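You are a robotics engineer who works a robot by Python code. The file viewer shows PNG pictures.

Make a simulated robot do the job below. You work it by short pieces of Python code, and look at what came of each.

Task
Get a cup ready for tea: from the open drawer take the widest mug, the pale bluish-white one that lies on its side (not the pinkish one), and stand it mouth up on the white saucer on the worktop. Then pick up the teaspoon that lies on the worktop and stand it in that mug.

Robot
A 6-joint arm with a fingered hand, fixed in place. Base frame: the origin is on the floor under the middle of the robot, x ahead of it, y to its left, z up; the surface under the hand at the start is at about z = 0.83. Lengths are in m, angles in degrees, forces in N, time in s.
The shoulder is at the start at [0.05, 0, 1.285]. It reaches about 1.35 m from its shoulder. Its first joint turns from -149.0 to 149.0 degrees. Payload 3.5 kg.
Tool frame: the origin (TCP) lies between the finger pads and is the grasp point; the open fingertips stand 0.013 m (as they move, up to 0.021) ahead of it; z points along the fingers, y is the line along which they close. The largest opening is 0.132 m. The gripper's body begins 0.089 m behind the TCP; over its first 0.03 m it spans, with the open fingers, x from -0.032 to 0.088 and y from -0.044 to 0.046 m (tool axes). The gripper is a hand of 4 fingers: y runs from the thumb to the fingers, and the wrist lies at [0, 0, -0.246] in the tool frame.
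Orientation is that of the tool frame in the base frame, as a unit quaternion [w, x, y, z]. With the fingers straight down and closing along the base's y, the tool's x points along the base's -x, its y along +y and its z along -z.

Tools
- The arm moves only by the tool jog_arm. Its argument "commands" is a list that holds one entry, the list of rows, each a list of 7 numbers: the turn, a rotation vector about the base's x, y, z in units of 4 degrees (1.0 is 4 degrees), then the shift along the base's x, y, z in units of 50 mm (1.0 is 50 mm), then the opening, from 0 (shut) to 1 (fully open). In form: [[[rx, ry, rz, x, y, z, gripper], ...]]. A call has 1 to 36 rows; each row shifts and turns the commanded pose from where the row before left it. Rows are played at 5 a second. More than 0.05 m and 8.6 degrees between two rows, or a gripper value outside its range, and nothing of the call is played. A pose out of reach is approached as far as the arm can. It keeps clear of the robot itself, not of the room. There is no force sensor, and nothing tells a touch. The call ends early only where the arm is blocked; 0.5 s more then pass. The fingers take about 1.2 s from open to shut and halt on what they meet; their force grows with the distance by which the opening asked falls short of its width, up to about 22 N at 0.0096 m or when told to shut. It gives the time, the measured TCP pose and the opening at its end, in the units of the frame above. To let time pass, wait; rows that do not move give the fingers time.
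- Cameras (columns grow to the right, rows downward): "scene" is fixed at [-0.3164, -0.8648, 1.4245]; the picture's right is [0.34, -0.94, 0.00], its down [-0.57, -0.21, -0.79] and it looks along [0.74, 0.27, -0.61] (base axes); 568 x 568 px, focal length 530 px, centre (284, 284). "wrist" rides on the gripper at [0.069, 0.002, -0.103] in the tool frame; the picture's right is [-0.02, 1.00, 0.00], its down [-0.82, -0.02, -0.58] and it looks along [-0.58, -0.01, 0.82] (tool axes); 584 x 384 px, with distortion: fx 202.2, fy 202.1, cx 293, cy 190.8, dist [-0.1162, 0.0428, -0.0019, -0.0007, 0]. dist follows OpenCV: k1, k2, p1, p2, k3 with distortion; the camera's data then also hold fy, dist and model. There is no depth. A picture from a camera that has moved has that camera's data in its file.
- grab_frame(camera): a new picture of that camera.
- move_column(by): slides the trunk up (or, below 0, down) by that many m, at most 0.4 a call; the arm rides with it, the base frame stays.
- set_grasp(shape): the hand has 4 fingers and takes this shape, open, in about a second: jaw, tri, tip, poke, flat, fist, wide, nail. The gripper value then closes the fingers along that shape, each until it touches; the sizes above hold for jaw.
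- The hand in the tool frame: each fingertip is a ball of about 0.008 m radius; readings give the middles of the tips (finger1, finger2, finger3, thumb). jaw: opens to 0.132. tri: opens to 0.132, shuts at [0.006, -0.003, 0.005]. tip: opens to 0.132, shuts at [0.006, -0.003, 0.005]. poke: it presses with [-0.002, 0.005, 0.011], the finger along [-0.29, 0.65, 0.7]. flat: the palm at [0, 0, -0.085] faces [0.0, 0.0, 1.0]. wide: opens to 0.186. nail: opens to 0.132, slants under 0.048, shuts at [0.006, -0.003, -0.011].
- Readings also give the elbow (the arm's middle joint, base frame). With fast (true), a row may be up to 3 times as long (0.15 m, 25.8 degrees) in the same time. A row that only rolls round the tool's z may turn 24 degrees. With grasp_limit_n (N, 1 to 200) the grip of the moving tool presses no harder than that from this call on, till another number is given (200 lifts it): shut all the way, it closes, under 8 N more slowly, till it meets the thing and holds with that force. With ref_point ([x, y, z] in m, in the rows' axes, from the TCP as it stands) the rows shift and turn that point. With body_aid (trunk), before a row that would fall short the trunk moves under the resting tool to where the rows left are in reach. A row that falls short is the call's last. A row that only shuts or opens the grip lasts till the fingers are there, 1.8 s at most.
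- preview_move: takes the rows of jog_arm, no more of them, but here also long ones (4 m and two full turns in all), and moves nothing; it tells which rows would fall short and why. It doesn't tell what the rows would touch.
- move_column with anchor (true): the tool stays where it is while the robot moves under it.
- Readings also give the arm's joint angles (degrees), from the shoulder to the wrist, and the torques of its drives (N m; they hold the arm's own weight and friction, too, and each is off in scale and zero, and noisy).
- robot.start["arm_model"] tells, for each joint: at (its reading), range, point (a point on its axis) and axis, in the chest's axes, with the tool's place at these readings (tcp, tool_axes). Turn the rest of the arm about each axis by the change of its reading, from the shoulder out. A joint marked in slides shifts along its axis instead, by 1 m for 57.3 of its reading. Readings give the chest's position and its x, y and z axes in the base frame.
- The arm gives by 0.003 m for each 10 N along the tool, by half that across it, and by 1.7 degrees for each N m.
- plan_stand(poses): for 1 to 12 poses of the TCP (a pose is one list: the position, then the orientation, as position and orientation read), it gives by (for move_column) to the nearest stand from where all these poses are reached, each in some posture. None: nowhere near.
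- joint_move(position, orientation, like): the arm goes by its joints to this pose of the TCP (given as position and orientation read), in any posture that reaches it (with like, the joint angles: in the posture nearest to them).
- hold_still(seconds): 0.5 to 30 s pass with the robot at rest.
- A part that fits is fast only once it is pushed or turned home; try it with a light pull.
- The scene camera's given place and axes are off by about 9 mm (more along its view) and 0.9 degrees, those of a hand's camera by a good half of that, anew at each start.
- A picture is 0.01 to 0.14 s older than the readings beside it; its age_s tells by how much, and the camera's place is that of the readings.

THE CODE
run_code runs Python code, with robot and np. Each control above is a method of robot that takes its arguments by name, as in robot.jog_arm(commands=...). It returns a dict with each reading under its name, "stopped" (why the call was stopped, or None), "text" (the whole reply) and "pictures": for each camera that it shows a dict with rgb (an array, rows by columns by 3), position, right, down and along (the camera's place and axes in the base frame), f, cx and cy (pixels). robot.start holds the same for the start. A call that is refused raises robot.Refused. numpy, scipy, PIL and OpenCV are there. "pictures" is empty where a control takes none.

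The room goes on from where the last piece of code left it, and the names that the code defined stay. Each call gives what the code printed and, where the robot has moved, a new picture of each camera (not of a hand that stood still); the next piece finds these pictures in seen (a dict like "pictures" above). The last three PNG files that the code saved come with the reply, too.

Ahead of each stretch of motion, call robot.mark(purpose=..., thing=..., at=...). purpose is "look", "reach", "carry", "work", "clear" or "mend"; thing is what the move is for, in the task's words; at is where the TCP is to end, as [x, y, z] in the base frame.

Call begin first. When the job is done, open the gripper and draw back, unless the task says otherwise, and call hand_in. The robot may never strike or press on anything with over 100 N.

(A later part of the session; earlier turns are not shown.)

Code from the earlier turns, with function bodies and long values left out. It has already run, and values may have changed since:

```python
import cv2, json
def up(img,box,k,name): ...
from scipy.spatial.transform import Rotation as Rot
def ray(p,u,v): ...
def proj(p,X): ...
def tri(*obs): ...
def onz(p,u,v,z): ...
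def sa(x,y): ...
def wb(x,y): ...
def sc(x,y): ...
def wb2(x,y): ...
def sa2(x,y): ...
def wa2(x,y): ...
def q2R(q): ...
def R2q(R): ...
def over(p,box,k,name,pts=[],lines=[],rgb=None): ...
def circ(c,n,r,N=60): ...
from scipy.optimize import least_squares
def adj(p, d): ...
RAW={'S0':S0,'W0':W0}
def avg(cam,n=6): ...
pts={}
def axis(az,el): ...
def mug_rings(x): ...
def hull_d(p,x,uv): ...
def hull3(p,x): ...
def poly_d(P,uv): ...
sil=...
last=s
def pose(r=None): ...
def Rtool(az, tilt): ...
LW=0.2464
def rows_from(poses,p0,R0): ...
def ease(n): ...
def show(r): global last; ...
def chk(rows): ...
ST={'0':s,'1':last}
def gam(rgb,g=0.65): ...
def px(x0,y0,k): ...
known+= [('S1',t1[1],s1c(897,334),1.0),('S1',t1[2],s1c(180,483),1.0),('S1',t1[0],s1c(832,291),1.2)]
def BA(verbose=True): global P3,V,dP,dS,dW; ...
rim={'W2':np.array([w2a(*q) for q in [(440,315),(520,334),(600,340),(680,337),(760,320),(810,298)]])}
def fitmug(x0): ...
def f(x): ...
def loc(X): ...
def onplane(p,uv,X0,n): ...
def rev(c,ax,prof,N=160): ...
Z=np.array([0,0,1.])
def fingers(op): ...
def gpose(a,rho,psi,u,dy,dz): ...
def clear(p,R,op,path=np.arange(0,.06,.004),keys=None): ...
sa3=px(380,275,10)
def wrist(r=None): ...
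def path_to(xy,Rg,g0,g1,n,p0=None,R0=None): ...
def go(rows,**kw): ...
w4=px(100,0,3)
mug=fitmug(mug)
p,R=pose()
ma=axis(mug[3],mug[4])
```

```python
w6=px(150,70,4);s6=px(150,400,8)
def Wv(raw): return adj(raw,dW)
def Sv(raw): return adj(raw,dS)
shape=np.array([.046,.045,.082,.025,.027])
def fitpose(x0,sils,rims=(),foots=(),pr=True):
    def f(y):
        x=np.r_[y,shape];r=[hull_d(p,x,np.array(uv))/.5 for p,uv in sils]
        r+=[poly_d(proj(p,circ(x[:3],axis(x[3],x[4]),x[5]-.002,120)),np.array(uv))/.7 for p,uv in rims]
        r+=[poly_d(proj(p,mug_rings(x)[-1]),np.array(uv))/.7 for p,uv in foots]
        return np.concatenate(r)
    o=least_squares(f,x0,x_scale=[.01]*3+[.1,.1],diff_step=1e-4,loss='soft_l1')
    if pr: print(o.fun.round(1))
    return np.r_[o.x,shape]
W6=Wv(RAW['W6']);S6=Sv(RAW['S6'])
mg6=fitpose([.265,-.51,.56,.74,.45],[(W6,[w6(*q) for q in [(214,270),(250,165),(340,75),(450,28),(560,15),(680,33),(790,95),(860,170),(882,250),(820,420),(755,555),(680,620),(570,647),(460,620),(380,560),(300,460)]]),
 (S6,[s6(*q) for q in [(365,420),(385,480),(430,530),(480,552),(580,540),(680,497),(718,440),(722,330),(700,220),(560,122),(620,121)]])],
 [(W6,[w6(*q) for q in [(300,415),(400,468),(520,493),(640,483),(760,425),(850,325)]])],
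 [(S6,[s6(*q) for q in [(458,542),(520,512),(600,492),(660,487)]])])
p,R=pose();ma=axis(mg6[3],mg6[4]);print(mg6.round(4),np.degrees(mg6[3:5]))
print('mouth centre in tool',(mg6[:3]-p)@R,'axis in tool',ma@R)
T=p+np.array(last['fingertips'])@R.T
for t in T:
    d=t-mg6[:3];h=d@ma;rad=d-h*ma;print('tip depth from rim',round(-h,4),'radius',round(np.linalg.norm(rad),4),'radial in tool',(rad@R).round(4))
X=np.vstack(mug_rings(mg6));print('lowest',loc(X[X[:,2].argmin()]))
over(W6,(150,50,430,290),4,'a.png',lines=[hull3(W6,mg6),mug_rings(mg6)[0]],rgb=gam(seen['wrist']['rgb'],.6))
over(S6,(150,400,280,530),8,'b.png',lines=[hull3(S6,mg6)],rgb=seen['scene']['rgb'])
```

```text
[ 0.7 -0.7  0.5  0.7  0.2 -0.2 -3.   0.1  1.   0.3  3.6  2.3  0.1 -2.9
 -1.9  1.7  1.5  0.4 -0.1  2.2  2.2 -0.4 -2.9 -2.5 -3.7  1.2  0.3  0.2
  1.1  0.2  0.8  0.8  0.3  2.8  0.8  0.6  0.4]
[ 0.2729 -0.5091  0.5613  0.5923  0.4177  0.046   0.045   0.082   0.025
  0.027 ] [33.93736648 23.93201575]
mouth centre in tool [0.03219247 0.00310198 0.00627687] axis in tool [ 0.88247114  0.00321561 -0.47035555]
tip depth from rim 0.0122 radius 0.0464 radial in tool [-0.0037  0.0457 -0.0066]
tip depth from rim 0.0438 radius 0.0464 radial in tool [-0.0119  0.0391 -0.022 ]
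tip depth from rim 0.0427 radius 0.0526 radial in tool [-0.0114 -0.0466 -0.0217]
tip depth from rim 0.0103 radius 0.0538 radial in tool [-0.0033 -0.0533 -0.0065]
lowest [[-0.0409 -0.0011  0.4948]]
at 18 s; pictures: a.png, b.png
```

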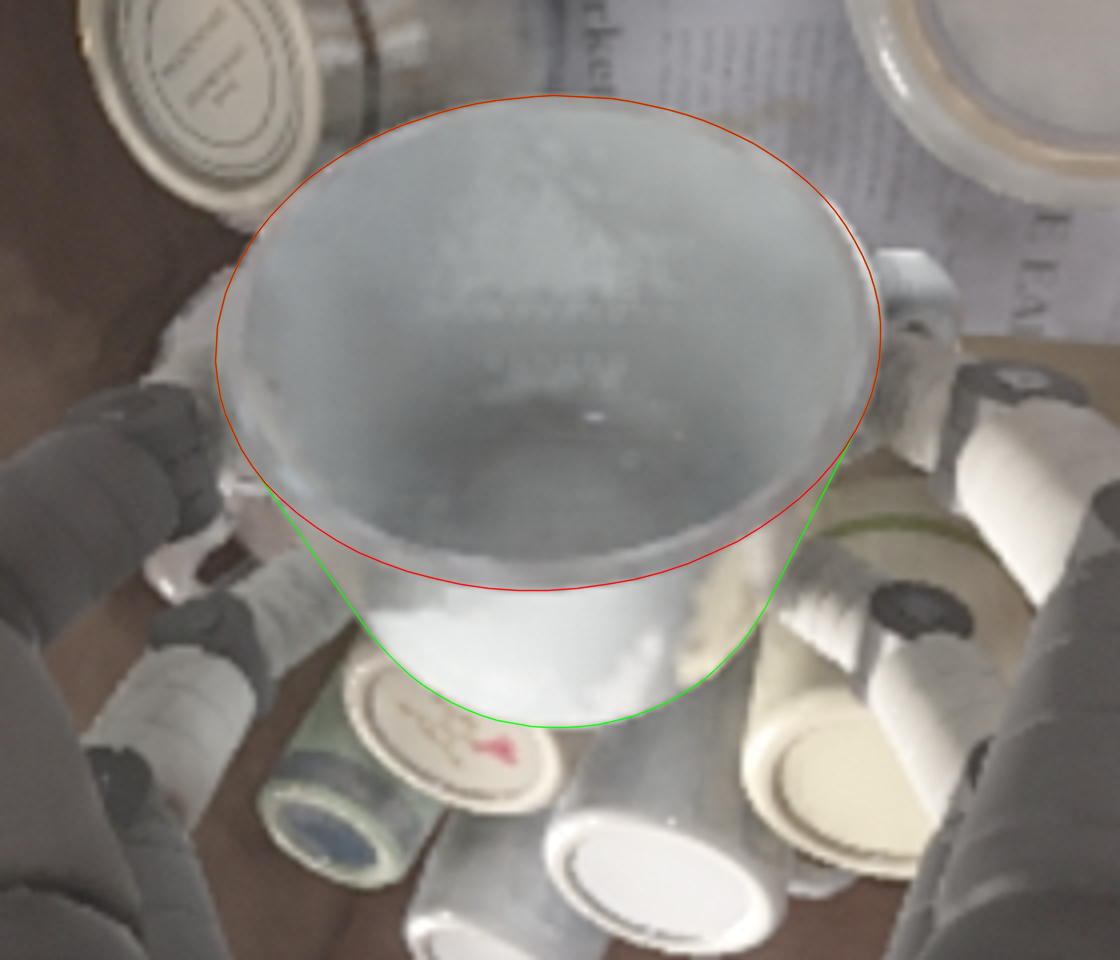

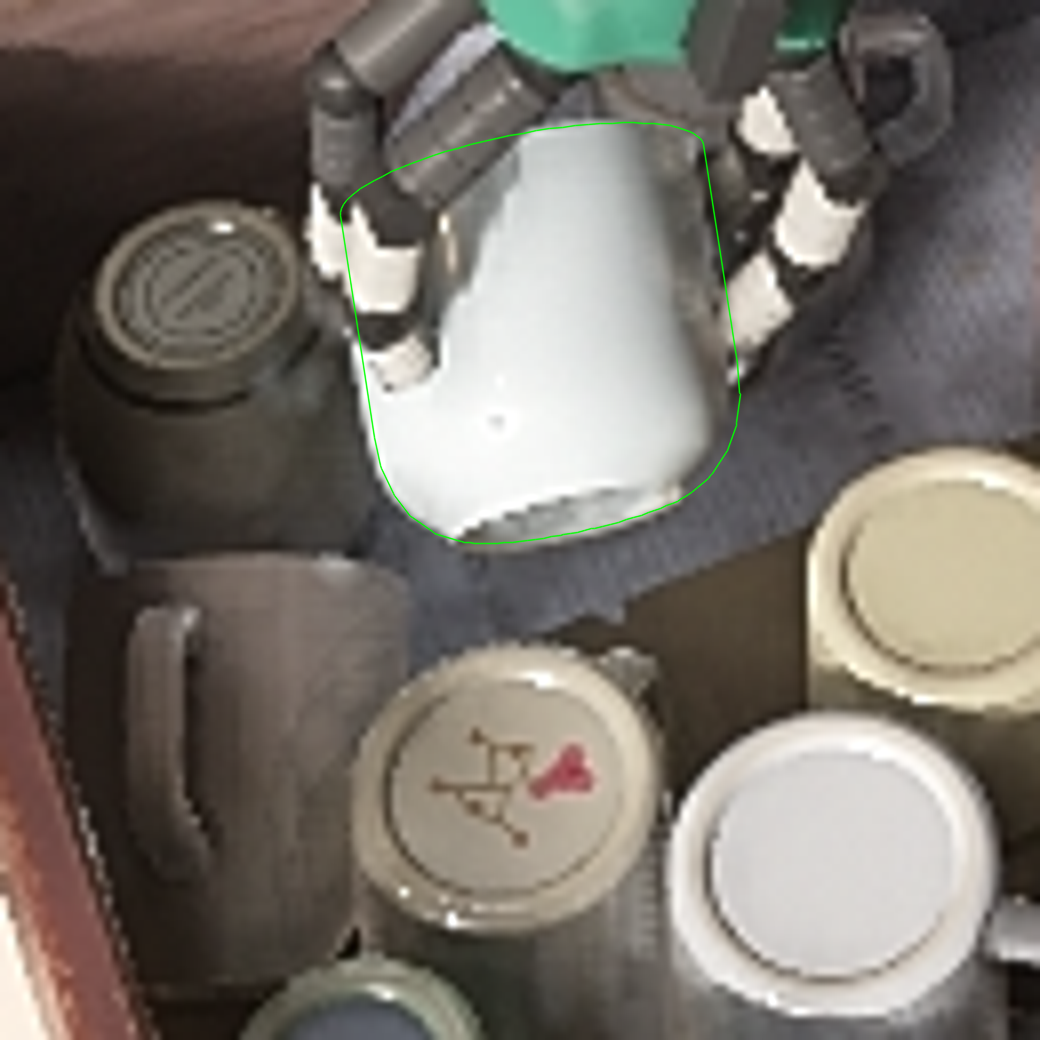

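```python
show(robot.hold_still(seconds=2))
w=avg('wrist',3)
def flow(a,b,ptsl,win=15):
    A=cv2.cvtColor(np.asarray(a,np.uint8),cv2.COLOR_RGB2GRAY);B=cv2.cvtColor(np.asarray(b,np.uint8),cv2.COLOR_RGB2GRAY)
    P=np.array(ptsl,np.float32).reshape(-1,1,2);Q,st,_=cv2.calcOpticalFlowPyrLK(A,B,P,None,winSize=(win,win),maxLevel=2)
    return (Q-P)[:,0].round(2)
mpts=[w6(560,15),w6(520,495),w6(570,647),w6(900,172),w6(850,150)]
print(flow(RAW['W6']['rgb'],w['rgb'],mpts))
up(gam(w['rgb'],.6),(150,70,430,290),4,'a.png')
```

```text
time_s: 19.8
position: [0.2489, -0.53, 0.5697]
orientation: [-0.136, 0.92, 0.36, -0.078]
opening: 0.0767
shape: jaw
fingertips: [[0.0177, 0.0488, 0.0054], [-0.0183, 0.0421, 0.0049], [-0.0169, -0.0436, 0.0047], [0.0198, -0.0502, 0.0046]]
joint angles: [65.8, 0.0, 4.4, 4.4, -8.4, -106.0, -19.7]
joint torques: [0.02, -0.17, 0.25, 0.13, -0.28, -0.57, 0.01]
elbow: [0.2689, -0.4847, 0.7983]
trunk travel left (down, up): [-0.467, 0.503]
chest position: [0.0012, 0.0005, 0.8034]
chest axes: [[1.0, 0.0, -0.0001], [0.0, 1.0, 0.0002], [0.0001, -0.0002, 1.0]]
[[ 0.21 -0.1 ]
 [ 0.37  0.06]
 [ 0.17 -0.04]
 [-0.    0.  ]
 [ 0.02  0.  ]]
at 20 s; pictures: scene, wrist, a.png
```

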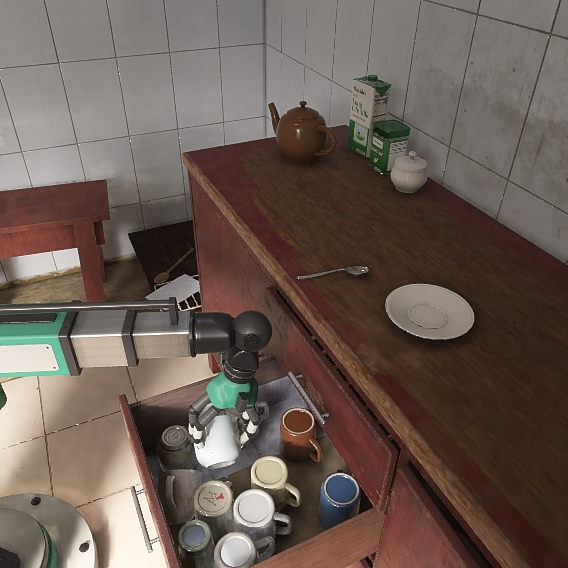

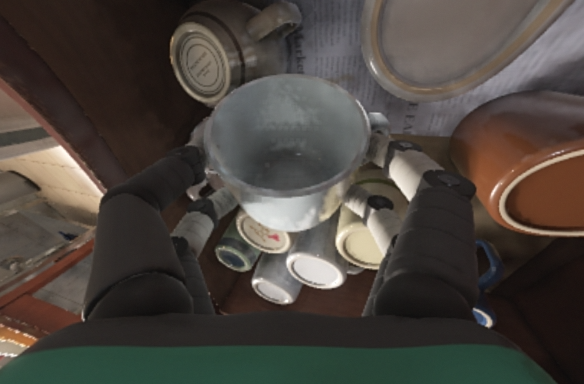

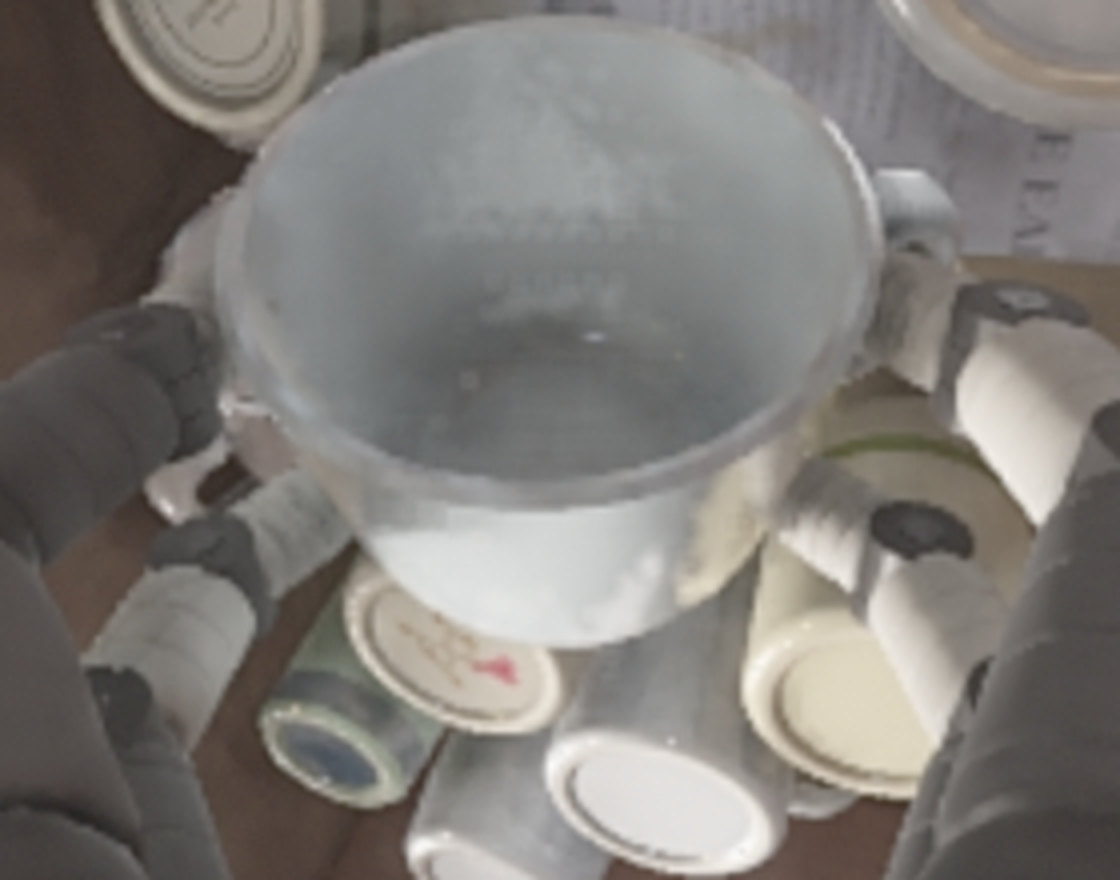

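```python
sb=px(450,70,8);sc_=px(165,120,10)
outer={'S1':[sa3(*q) for q in [(50,300),(75,210),(160,135),(280,93),(400,84),(550,100),(700,152),(830,235),(915,335),(945,430),(925,510),(860,580),(760,628),(620,648),(480,636),(350,600),(220,535),(110,435)]],
'W1':[sb(*q) for q in [(58,640),(80,565),(150,465),(270,355),(420,255),(600,165),(780,108),(950,85),(1050,92),(1060,315),(950,415),(780,540),(600,642),(420,720),(220,765),(110,735)]],
'W0':[sc_(*q) for q in [(100,175),(200,105),(350,72),(500,100),(640,165),(770,280),(860,410),(895,550),(860,690),(770,790),(650,845),(530,860),(400,838),(110,640)]]}
inner={'S1':[sa3(*q) for q in [(285,385),(320,322),(400,292),(490,295),(590,332),(660,395),(675,450),(630,510),(530,535),(420,517),(330,465)]],
'W1':[sb(*q) for q in [(232,540),(270,462),(350,392),(460,338),(570,312),(630,345),(610,410),(520,495),(410,558),(300,588)]],
'W0':[sc_(*q) for q in [(298,420),(335,335),(430,298),(540,325),(625,400),(665,500),(630,590),(530,628),(420,605),(330,520)]]}
def fitcirc(D,x0,VV=None):
    VV=VV or V
    def f(x): return np.concatenate([[np.linalg.norm(onplane(VV[k],uv,x[:3],Z)[:2]-x[:2])-x[3] for uv in uvs] for k,uvs in D.items()])
    o=least_squares(f,x0);print(o.x.round(4),'rms',np.sqrt((o.fun**2).mean()).round(4));return o.x
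so=fitcirc(outer,[.42,-.864,.85,.07]);si=fitcirc(inner,[.42,-.864,.835,.03])
show(robot.move_column(by=0.26))
RAW['S7']=avg('scene',2);RAW['W7']=avg('wrist',3);ST['7']=last
up(gam(RAW['W7']['rgb'],.6),(150,50,430,290),4,'a.png')
p,R=pose();uv=proj(Sv(RAW['S7']),p)[0].astype(int);b7=(uv[0]-60,uv[1]-60,uv[0]+60,uv[1]+60);print(b7)
up(gam(RAW['S7']['rgb'],.8),b7,8,'b.png')
```

```text
[ 0.4231 -0.8638  0.849   0.075 ] rms 0.0006
[ 0.4232 -0.8638  0.8345  0.0326] rms 0.0006
time_s: 23.4
position: [0.2506, -0.5304, 0.828]
orientation: [-0.136, 0.92, 0.36, -0.078]
opening: 0.0767
shape: jaw
fingertips: [[0.0184, 0.0486, 0.0045], [-0.0183, 0.0421, 0.0049], [-0.0169, -0.0436, 0.0047], [0.0198, -0.0502, 0.0046]]
joint angles: [65.8, 0.0, 4.4, 4.4, -8.4, -106.0, -19.7]
joint torques: [-0.16, -0.18, 0.11, 0.49, -0.32, -0.64, 0.01]
elbow: [0.2684, -0.4871, 1.0644]
trunk travel left (down, up): [-0.727, 0.243]
chest position: [-0.0007, -0.0002, 1.0622]
chest axes: [[1.0, 0.0, -0.0001], [0.0, 1.0, 0.0002], [0.0001, -0.0002, 1.0]]
(np.int64(150), np.int64(274), np.int64(270), np.int64(394))
at 23 s; pictures: scene, wrist, a.png, b.png
```

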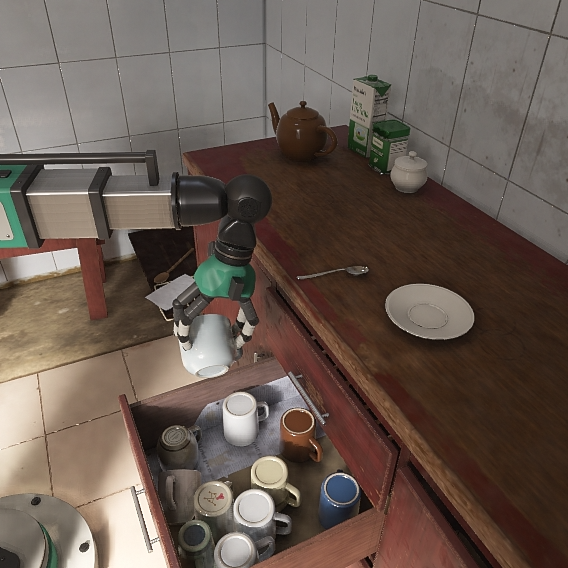

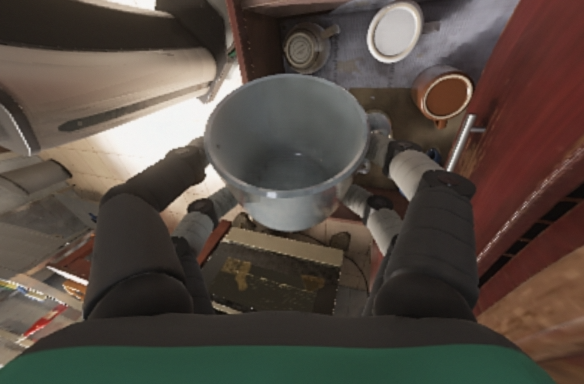

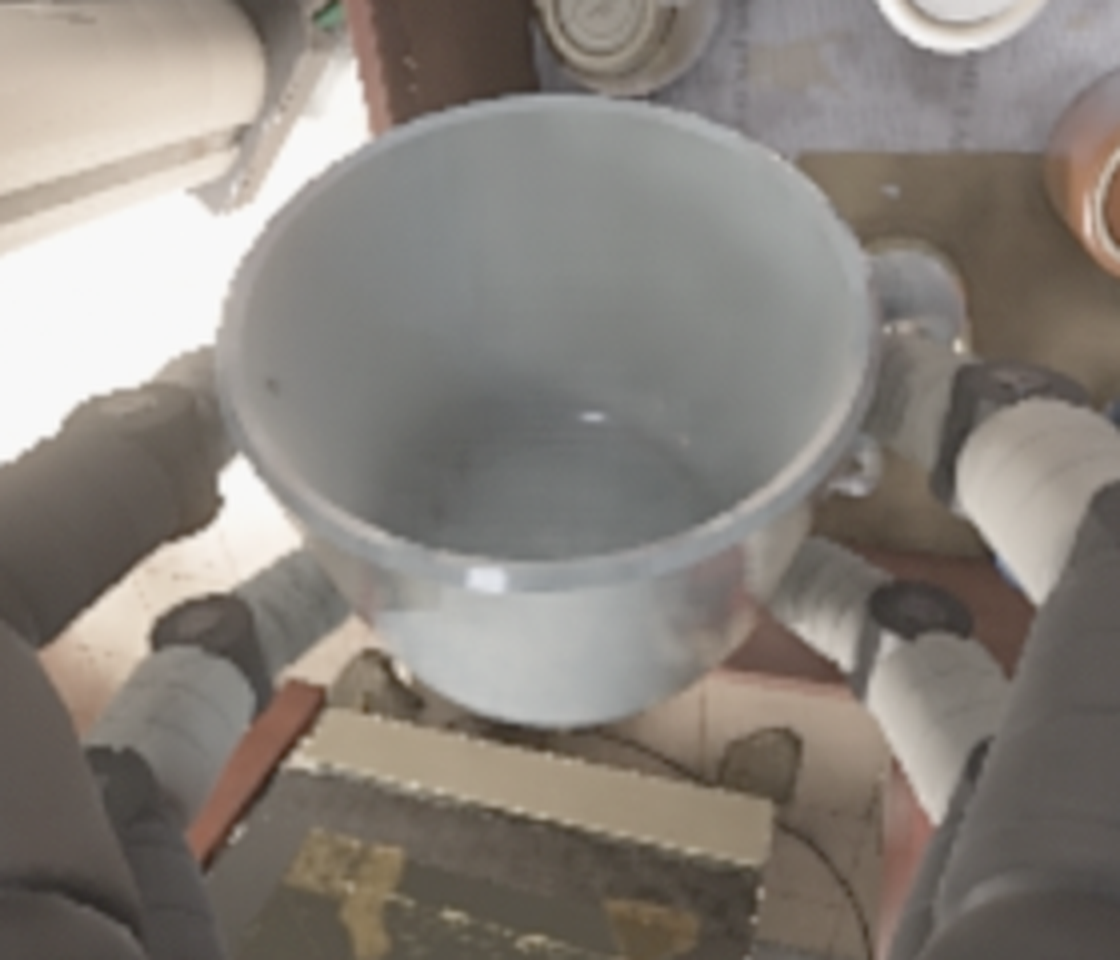

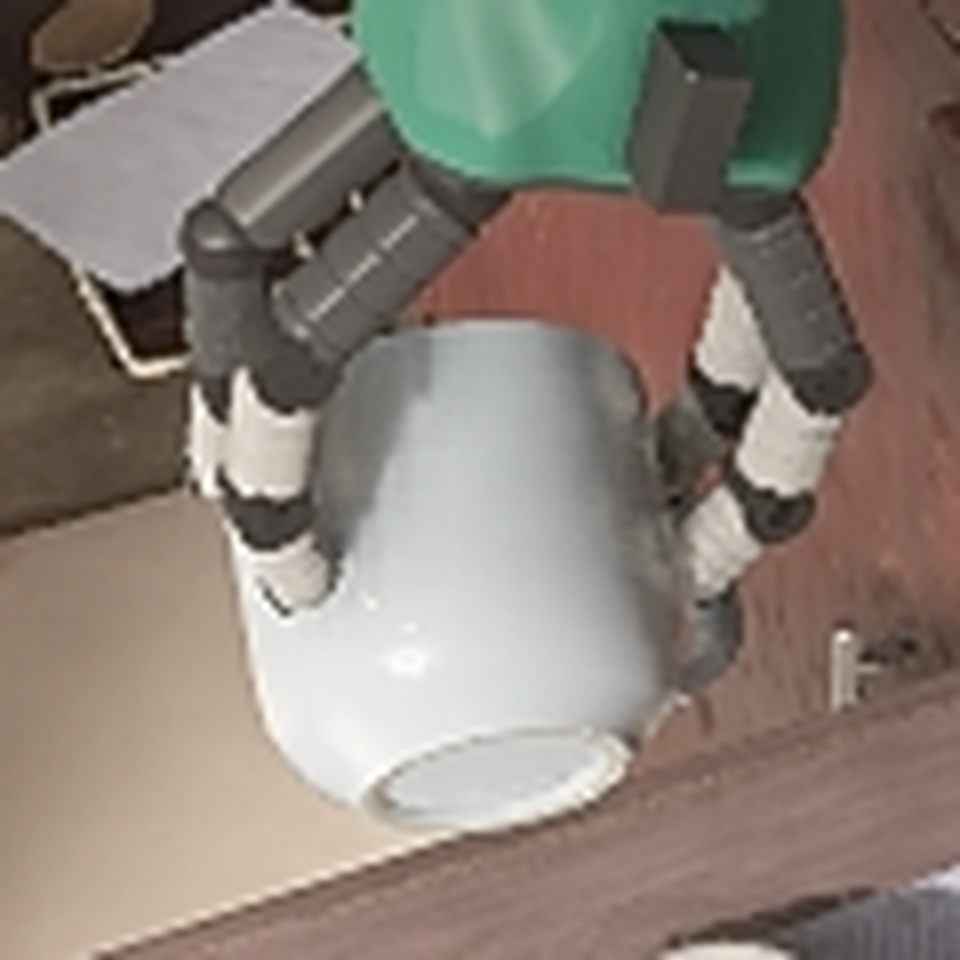

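```python
def tipsof(k):
    p,R=pose(ST[k]);return p+np.array(ST[k]['fingertips'])@R.T
for k,n in(('3','a.png'),('2','b.png')):
    W=Wv(RAW['W'+k]);over(W,(150,115,440,235),5,n,lines=[circ(t,t-W['position'],.008) for t in tipsof(k)],rgb=gam(RAW['W'+k]['rgb'],.6))
S=Sv(RAW['S7']);over(S,b7,8,'c.png',lines=[circ(t,t-S['position'],.008) for t in tipsof('7')],rgb=gam(RAW['S7']['rgb'],.8))
print(np.degrees(dW[:3]),dW[3:])
```

```text
[ 0.27192517 -0.09872282 -0.09162366] [4.80215396e-03 4.87679625e-03 3.09191702e-05]
at 23 s; pictures: a.png, b.png, c.png
```

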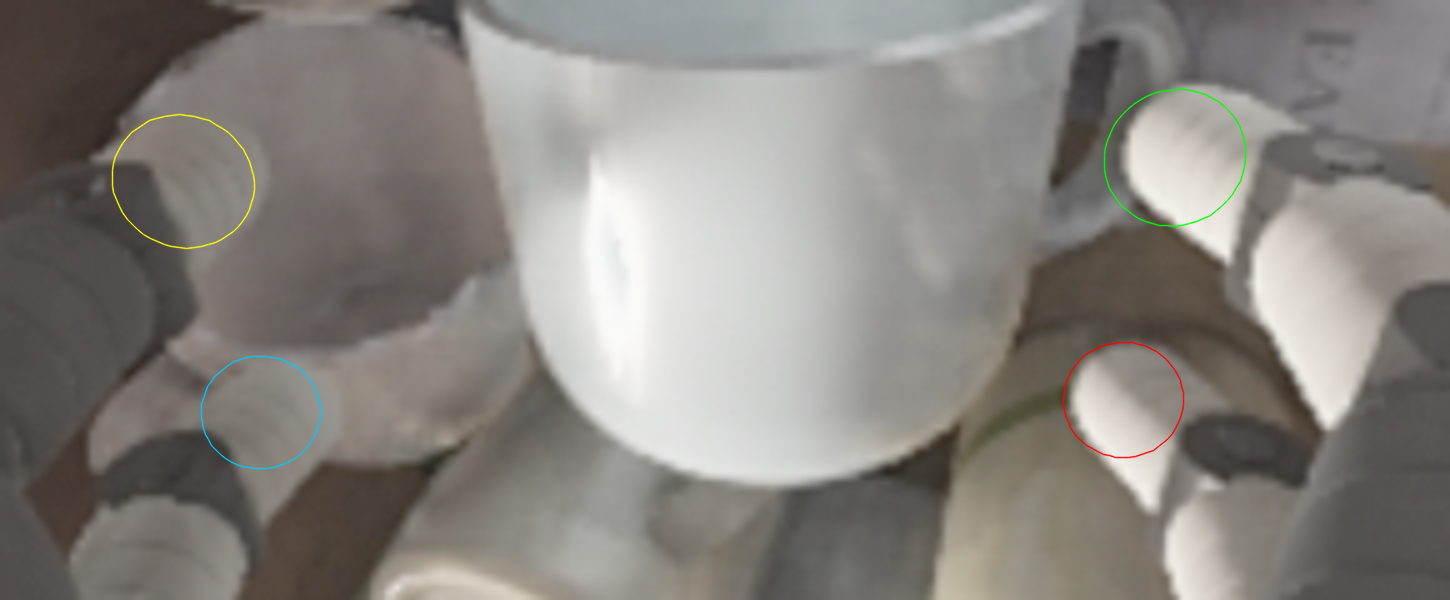

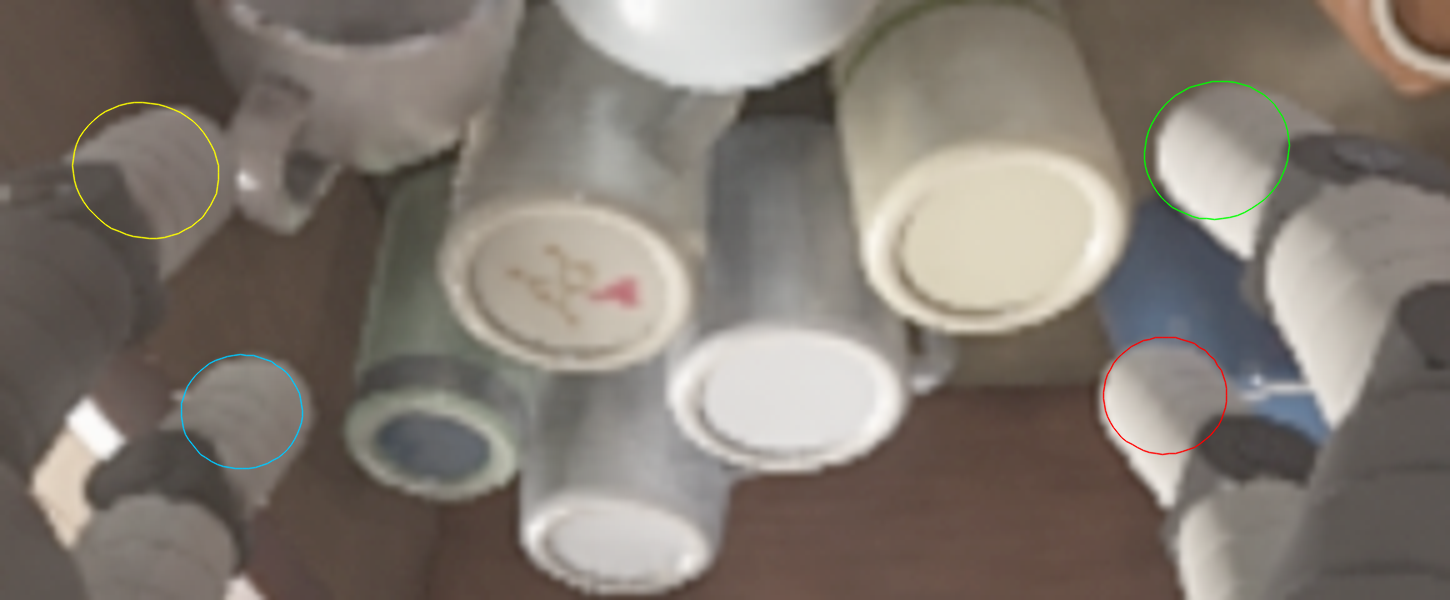

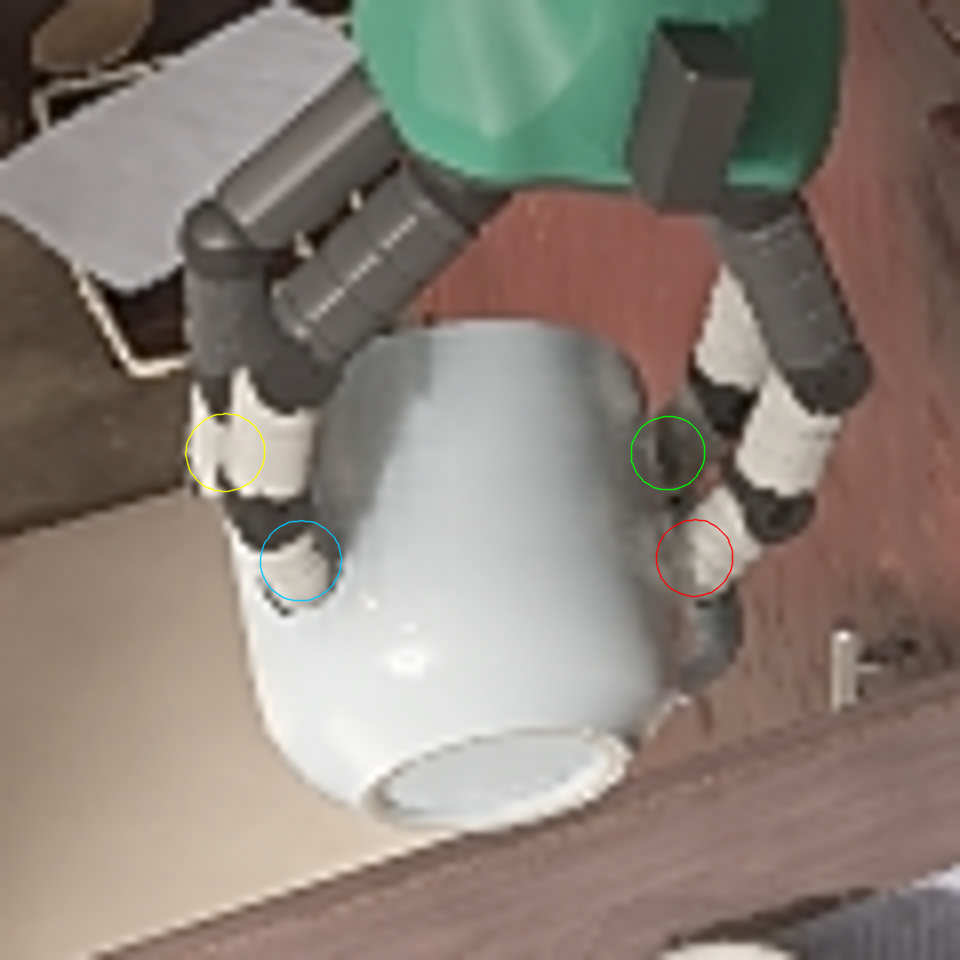

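```python
for k,shs in {'3':[(20,-3),(8,0),(17,0),(14,0)],'2':[(12,2),(-3,3),(10,0),(14,3)]}.items():
    T=tipsof(k);uv=proj(Wv(RAW['W'+k]),T)
    for i in range(4): known.append(('W'+k,T[i],uv[i]+np.array(shs[i])/5,1.0))
T=tipsof('3');uv=proj(Sv(RAW['S3']),T)
for i,sh in enumerate([(0,6),(-2,8),(0,5),(-5,4)]): known.append(('S3',T[i],uv[i]+np.array(sh)/8,.8))
w3=px(100,0,3)
pts['grey']+= [('W3',w3(224,193))]
pts['heart']+=[('W3',w3(497,765))]
for k in ('5','6'): 
    ST.pop(k,None);RAW.pop('S'+k,None);RAW.pop('W'+k,None)
BA()
so=fitcirc(outer,so);si=fitcirc(inner,si)
w7=px(150,50,4);s7=px(b7[0],b7[1],8)
silW=np.array([w7(*q) for q in [(215,360),(235,275),(290,200),(370,138),(460,104),(560,94),(660,108),(750,143),(825,200),(870,270),(880,350),(850,445),(810,530),(765,620),(700,685),(630,718),(560,727),(480,715),(400,665),(345,600),(290,520),(240,450)]])
rimW=np.array([w7(*q) for q in [(300,495),(400,553),(485,576),(600,573),(700,545),(790,485),(850,400)]])
silS=np.array([s7(*q) for q in [(232,560),(245,640),(265,725),(300,780),(360,815),(440,830),(540,815),(625,778),(665,720),(655,440),(635,365),(580,330),(490,320),(400,328)]])
ftS=np.array([s7(*q) for q in [(365,800),(400,770),(470,742),(550,730),(610,736),(629,755),(600,790),(520,820),(430,829)]])
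T=tipsof('7')
def f(x):
    ma=axis(x[3],x[4]);d=T-x[:3];rad=np.linalg.norm(d-np.outer(d@ma,ma),axis=1)
    return np.r_[hull_d(V['W7'],x,silW)/.7,hull_d(V['S7'],x,silS)/.6,poly_d(proj(V['W7'],circ(x[:3],ma,x[5]-.002,120)),rimW)/.7,poly_d(proj(V['S7'],mug_rings(x)[-1]),ftS)/.5,(rad-(x[5]+x[6])/2-.0062)/.001,(x[5:]-shape)/[.002,.002,.003,.003,.005]]
o=least_squares(f,mg6+np.r_[0,0,.26,np.zeros(7)],x_scale=[.01]*3+[.1,.1]+[.01]*5,diff_step=1e-4,loss='soft_l1');mg7=o.x;print(o.fun.round(1));print(mg7.round(4))
p,R=pose();ma=axis(mg7[3],mg7[4]);mouthT=(mg7[:3]-p)@R;axT=ma@R;footT=mouthT-axT*mg7[7]
print('mouth',mouthT,'axis',axT,'foot',footT,np.degrees(np.arcsin(-axT[2])))
over(V['W7'],(150,50,430,290),4,'a.png',lines=[hull3(V['W7'],mg7),mug_rings(mg7)[0]],rgb=gam(RAW['W7']['rgb'],.6))
over(V['S7'],b7,8,'b.png',lines=[hull3(V['S7'],mg7),mug_rings(mg7)[-1]])
```

```text
dS [ 0.22  0.52 -0.66] [-0.0047 -0.0046 -0.0096] dW [ 0.23  0.12 -0.09] [ 0.0031  0.0048 -0.0003]
0 [-0.05 -0.05  0.02] [0.0001 0.0002 0.    ]
1 [ 0.17 -0.   -0.05] [ 0.0001 -0.0002 -0.0003]
2 [-0.05 -0.01 -0.01] [ 0.0005 -0.      0.0009]
3 [ 0.06 -0.05  0.07] [-0.0008 -0.0001 -0.0006]
4 [-0. -0.  0.] [-0. -0. -0.]
7 [0. 0. 0.] [-0. -0.  0.]
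W0 [0.7 0.5] W0 [2.4 0.4] W0 [ 1.1 -0.6] W0 [ 3.3 -0.2] S0 [ 0.3 -0.2] S0 [0.  0.6] S0 [-0.1 -0.8] S1 [-0.7 -0.1] S1 [-0.5 -0.4] S1 [-0.9  0.2] W3 [-2.4  0.8] W3 [-0.3 -0. ] W3 [-1.7 -0. ] W3 [-0.8  0. ] W2 [-0.9 -0.1] W2 [ 1.9 -0.6] W2 [-0.3 -0. ] W2 [-0.7 -0.6] S3 [-0.1  0. ] S3 [ 0.2 -0.2] S3 [-0.1  0.3] S3 [0.5 0.4] 
white far [ 0.3519 -0.5274  0.5383] [('S0', [0.1, 0.0]), ('W0', [0.1, 0.0])]
yellow [ 0.2278 -0.6436  0.5299] [('S0', [0.1, 0.4]), ('W0', [0.1, 1.1]), ('W1', [0.1, -0.3]), ('W2', [-0.3, 0.4])]
grey [ 0.2392 -0.4328  0.5262] [('S0', [0.1, 0.2]), ('W0', [-0.4, 0.6]), ('W2', [-0.2, -0.4]), ('W3', [-0.1, 0.4])]
blue [ 0.2394 -0.7832  0.5339] [('S0', [-0.1, 0.1]), ('W1', [0.2, 0.1])]
handle1 [ 0.3551 -0.638   0.6731] [('S0', [0.4, 0.1]), ('W0', [0.5, -0.0])]
handle2 [ 0.2661 -0.7334  0.6699] [('S0', [0.0, -0.2]), ('W0', [-0.4, 0.1]), ('W1', [-0.6, -0.1])]
saucer c [ 0.4213 -0.8639  0.8358] [('S0', [-0.2, 0.1]), ('W0', [-0.1, 0.1])]
spoon tip [ 0.5165 -0.7377  0.8393] [('S0', [0.0, -0.0]), ('W0', [0.0, -0.0])]
spoon neck [ 0.4969 -0.6967  0.8417] [('S0', [0.2, -0.0]), ('W0', [0.2, -0.1])]
spoon end [ 0.4561 -0.6125  0.827 ] [('S0', [-0.2, -0.1]), ('W0', [-0.2, -0.0])]
brown [ 0.361  -0.6564  0.5291] [('S0', [-0.3, 0.1]), ('W1', [0.4, 0.1])]
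heart [ 0.1478 -0.5805  0.5339] [('S0', [0.6, -1.0]), ('W1', [-0.3, 0.1]), ('W2', [0.1, 0.3]), ('W0', [0.2, -2.2]), ('W3', [0.2, -0.6])]
heartc [ 0.1393 -0.5678  0.5317] [('S0', [-0.3, 0.1]), ('W1', [-0.1, -0.1]), ('W2', [0.3, 0.1])]
wmid [ 0.1468 -0.6457  0.5343] [('S0', [0.0, -0.0]), ('W1', [-0.3, 0.1]), ('W2', [0.2, -0.0])]
wnear [ 0.0581 -0.6497  0.5462] [('S0', [-0.0, 0.1]), ('W1', [-0.1, -0.4]), ('W2', [0.1, 0.2])]
green [ 0.0596 -0.5718  0.5412] [('S0', [0.2, -0.1]), ('W1', [0.1, 0.4]), ('W2', [-0.3, -0.2])]
h1 [ 0.1477 -0.5569  0.5334] [('S0', [-0.5, 0.0]), ('W2', [0.3, 0.0])]
h2 [ 0.1328 -0.5538  0.5327] [('S0', [0.1, -0.0]), ('W2', [-0.0, -0.0])]
h3 [ 0.128  -0.5772  0.5329] [('S0', [-0.1, 0.0]), ('W2', [0.1, 0.0])]
[ 0.4235 -0.8638  0.8491  0.0751] rms 0.0007
[ 0.4236 -0.8638  0.8346  0.0326] rms 0.0006
[ 0.7 -0.3 -1.   0.4  0.7  0.  -0.8 -0.9 -0.2  0.6  0.3  0.6  0.9  1.2
  0.2  0.1 -0.5 -0.1 -0.7 -0.3 -0.4  0.6  2.   1.7  0.9  0.1 -1.1 -0.2
 -0.2 -0.4 -2.5 -1.  -1.1  0.5  1.2  2.   0.4  0.6  0.5  0.2  0.4  0.3
  0.5  0.6  0.8  0.3  0.   0.3  0.1  0.2  0.5  0.4 -3.1 -3.5 -1.  -0.3
 -0.3  0.2  0.   0.7  0.5]
[ 0.2733 -0.5076  0.8211  0.5963  0.4303  0.0455  0.0454  0.082   0.0271
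  0.0297]
mouth [0.03242759 0.00061189 0.00549104] axis [ 0.87773903 -0.00519531 -0.47911085] foot [-0.03955633  0.00103796  0.04478321] 28.62734609594581
at 23 s; pictures: a.png, b.png
```

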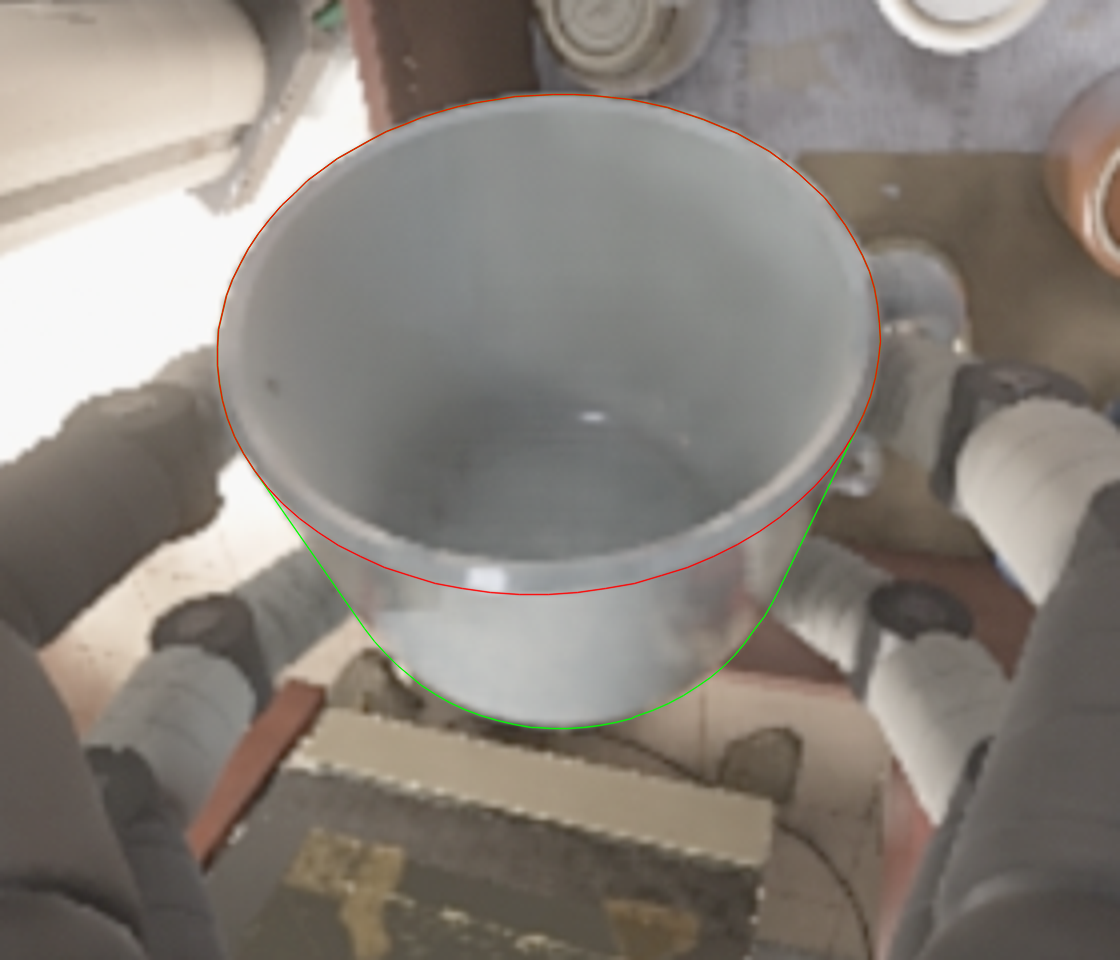

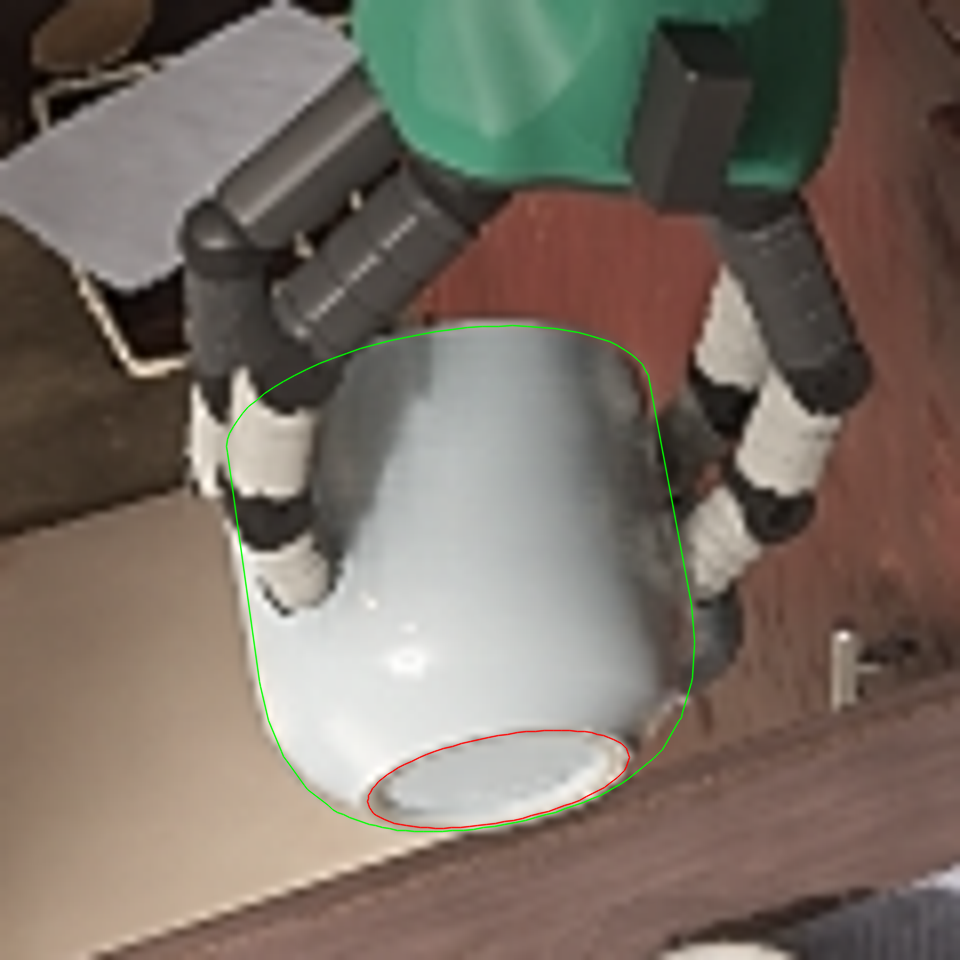

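```python
def sm(t): t=np.clip(t,0,1);return t*t*(3-2*t)
nc=np.array([.729,-.684,0])
p0,R0=pose();wz=(p0-R0[:,2]*LW)[2]
axT_=axT*[1,0,1];axT_/=np.linalg.norm(axT_);tiltF=90-np.degrees(np.arcsin(-axT_[2]));footT_=footT*[1,0,1]+[0,0.0003,0]
def Rart(az,tilt,roll): return Rot.from_rotvec(axis(np.radians(az),0)*np.radians(roll)).as_matrix()@Rtool(az,tilt)
a0=least_squares(lambda x:Rot.from_matrix(Rart(*x)@R0.T).as_rotvec(),[42,-3,18]).x;print(a0,tiltF)
cT=(mouthT+footT_)/2;c0=p0+R0@cT;azF=-35;sau=np.r_[si[:2],0]
mugT=(np.vstack(mug_rings(mg7))-p0)@R0
mugT=np.vstack([mugT,cT+[0,.07,.03],cT+[-.02,.07,.04]])
P=[];N=34
for i in range(1,N+1):
    t=i/N;k=sm(t/.6)
    R=Rart(a0[0]+(azF-a0[0])*sm(t),a0[1]+(tiltF-a0[1])*k,a0[2]*(1-k))
    cxy=c0[:2]+(sau[:2]-c0[:2])*sm((t-.12)/.88)
    p=np.r_[cxy-(R@cT)[:2],wz+LW*R[2,2]];P.append((p,R,0))
    X=p+mugT@R.T;dist=np.hypot(np.maximum(.715-X@nc,0),np.maximum(X[:,2]-.83,0)).min()
    w=p-R[:,2]*LW
    if i%3==1: print(i,'cab',round(dist,3),'low',X[:,2].min().round(3),'r',np.hypot(w[0]-.05,w[1]).round(3),'g in tool',(-R[2]).round(2))
rows=rows_from(P,p0,R0);chk(rows);print(robot.preview_move(commands=[rows])['text'],P[-1][0],P[-1][0]+P[-1][1]@footT_)
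```

```text
[42.31068819 -2.74399292 17.831721  ] 61.37223183085463
1 cab 0.12 low 0.745 r 0.634 g in tool [0.04 0.3  0.95]
4 cab 0.118 low 0.743 r 0.637 g in tool [-0.06  0.28  0.96]
7 cab 0.106 low 0.747 r 0.647 g in tool [-0.25  0.22  0.94]
10 cab 0.074 low 0.769 r 0.662 g in tool [-0.47  0.16  0.87]
13 cab 0.031 low 0.81 r 0.673 g in tool [-0.67  0.09  0.74]
16 cab 0.026 low 0.854 r 0.679 g in tool [-0.81  0.04  0.59]
19 cab 0.054 low 0.884 r 0.684 g in tool [-0.87  0.    0.49]
22 cab 0.058 low 0.888 r 0.696 g in tool [-0.88 -0.    0.48]
25 cab 0.058 low 0.888 r 0.713 g in tool [-0.88 -0.    0.48]
28 cab 0.058 low 0.888 r 0.73 g in tool [-0.88 -0.    0.48]
31 cab 0.058 low 0.888 r 0.744 g in tool [-0.88 -0.    0.48]
34 cab 0.058 low 0.888 r 0.75 g in tool [-0.88  0.    0.48]
34 rows; max turn 6.03 max step 0.02
every row is in reach
fingertips at the last pose, as now bent (base frame): [[0.39, -0.899, 0.958], [0.379, -0.884, 0.926], [0.428, -0.813, 0.926], [0.446, -0.819, 0.959]] [ 0.40717573 -0.85177401  0.94423949] [ 0.42367863 -0.8636957   0.88806248]
at 23 s; pictures: scene, wrist
```

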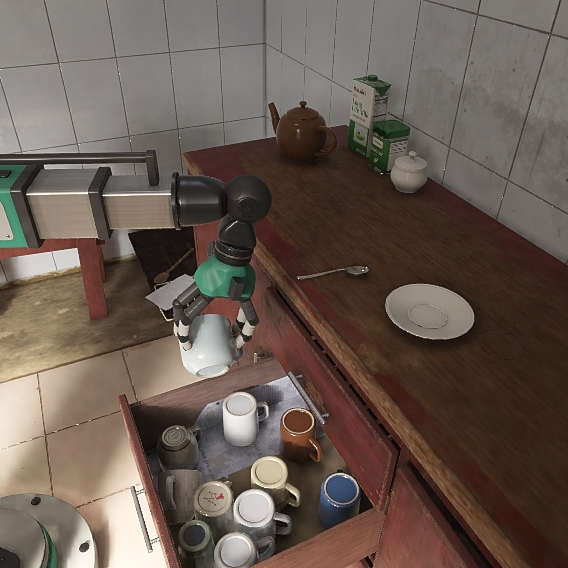

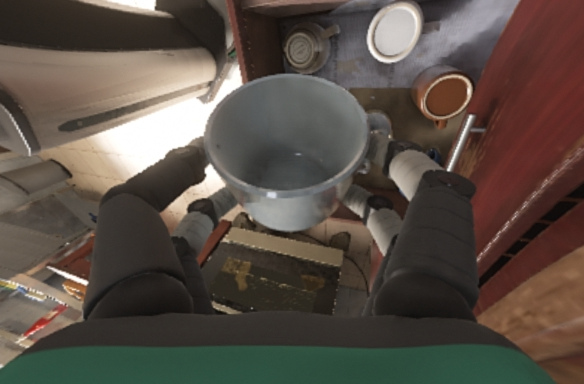

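```python
P=[];N=36;mind=1
for i in range(1,N+1):
    t=i/N;k=sm(t/.58)
    R=Rart(a0[0]+(azF-a0[0])*sm(t),a0[1]+(tiltF-a0[1])*k,a0[2]*(1-k))
    cxy=c0[:2]+(sau[:2]-c0[:2])*sm((t-.24)/.76)
    p=np.r_[cxy-(R@cT)[:2],wz+LW*R[2,2]];P.append((p,R,0))
    X=p+mugT@R.T;mind=min(mind,np.hypot(np.maximum(.715-X@nc,0),np.maximum(X[:,2]-.83,0)).min())
print(mind)
robot.mark(purpose='carry',thing='the pale bluish-white mug',at=[0.407,-0.852,0.890])
if mind>.04 and go(rows_from(P,p0,R0)):
    RAW['S8']=avg('scene',3);RAW['W8']=avg('wrist',3);ST['8']=last
    p,R=pose();ma=R@axT;mg8=np.r_[p+R@mouthT,np.arctan2(ma[1],ma[0]),np.arcsin(ma[2]),mg7[5:]]
    print('foot',p+R@footT,'axis',ma)
    W=Wv(RAW['W8']);S=Sv(RAW['S8'])
    over(W,(150,50,430,330),4,'a.png',lines=[hull3(W,mg8),mug_rings(mg8)[0],circ(so[:3],Z,so[3]),circ(si[:3],Z,si[3])],rgb=gam(RAW['W8']['rgb'],.6))
    over(S,(360,215,490,350),8,'b.png',lines=[hull3(S,mg8),mug_rings(mg8)[0]],rgb=gam(RAW['S8']['rgb'],.8))
```

```text
0.045703106890345034
36 rows; max turn 5.8 max step 0.0201
time_s: 31.1
position: [0.4064, -0.8527, 0.9424]
orientation: [0.152, 0.821, -0.258, 0.487]
opening: 0.0762
shape: jaw
fingertips: [[0.0184, 0.0486, 0.0045], [-0.0183, 0.0421, 0.0049], [-0.0179, -0.0426, 0.005], [0.0182, -0.0504, 0.005]]
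joint angles: [76.1, 0.0, 7.8, 7.8, 50.3, -48.7, 28.8]
joint torques: [0.14, -0.19, -0.15, -0.05, 1.19, 0.82, -0.03]
elbow: [0.2067, -0.632, 1.0646]
joints allow a turn about the tool's z of: [140.0, -200.0]
trunk travel left (down, up): [-0.727, 0.243]
chest position: [-0.0007, -0.0002, 1.0619]
chest axes: [[1.0, 0.0, -0.0001], [0.0, 1.0, 0.0002], [0.0001, -0.0002, 1.0]]
foot [ 0.42252916 -0.86507146  0.8862029 ] axis [0.00273546 0.00234688 0.9999935 ]
at 31 s; pictures: scene, wrist, a.png, b.png
```

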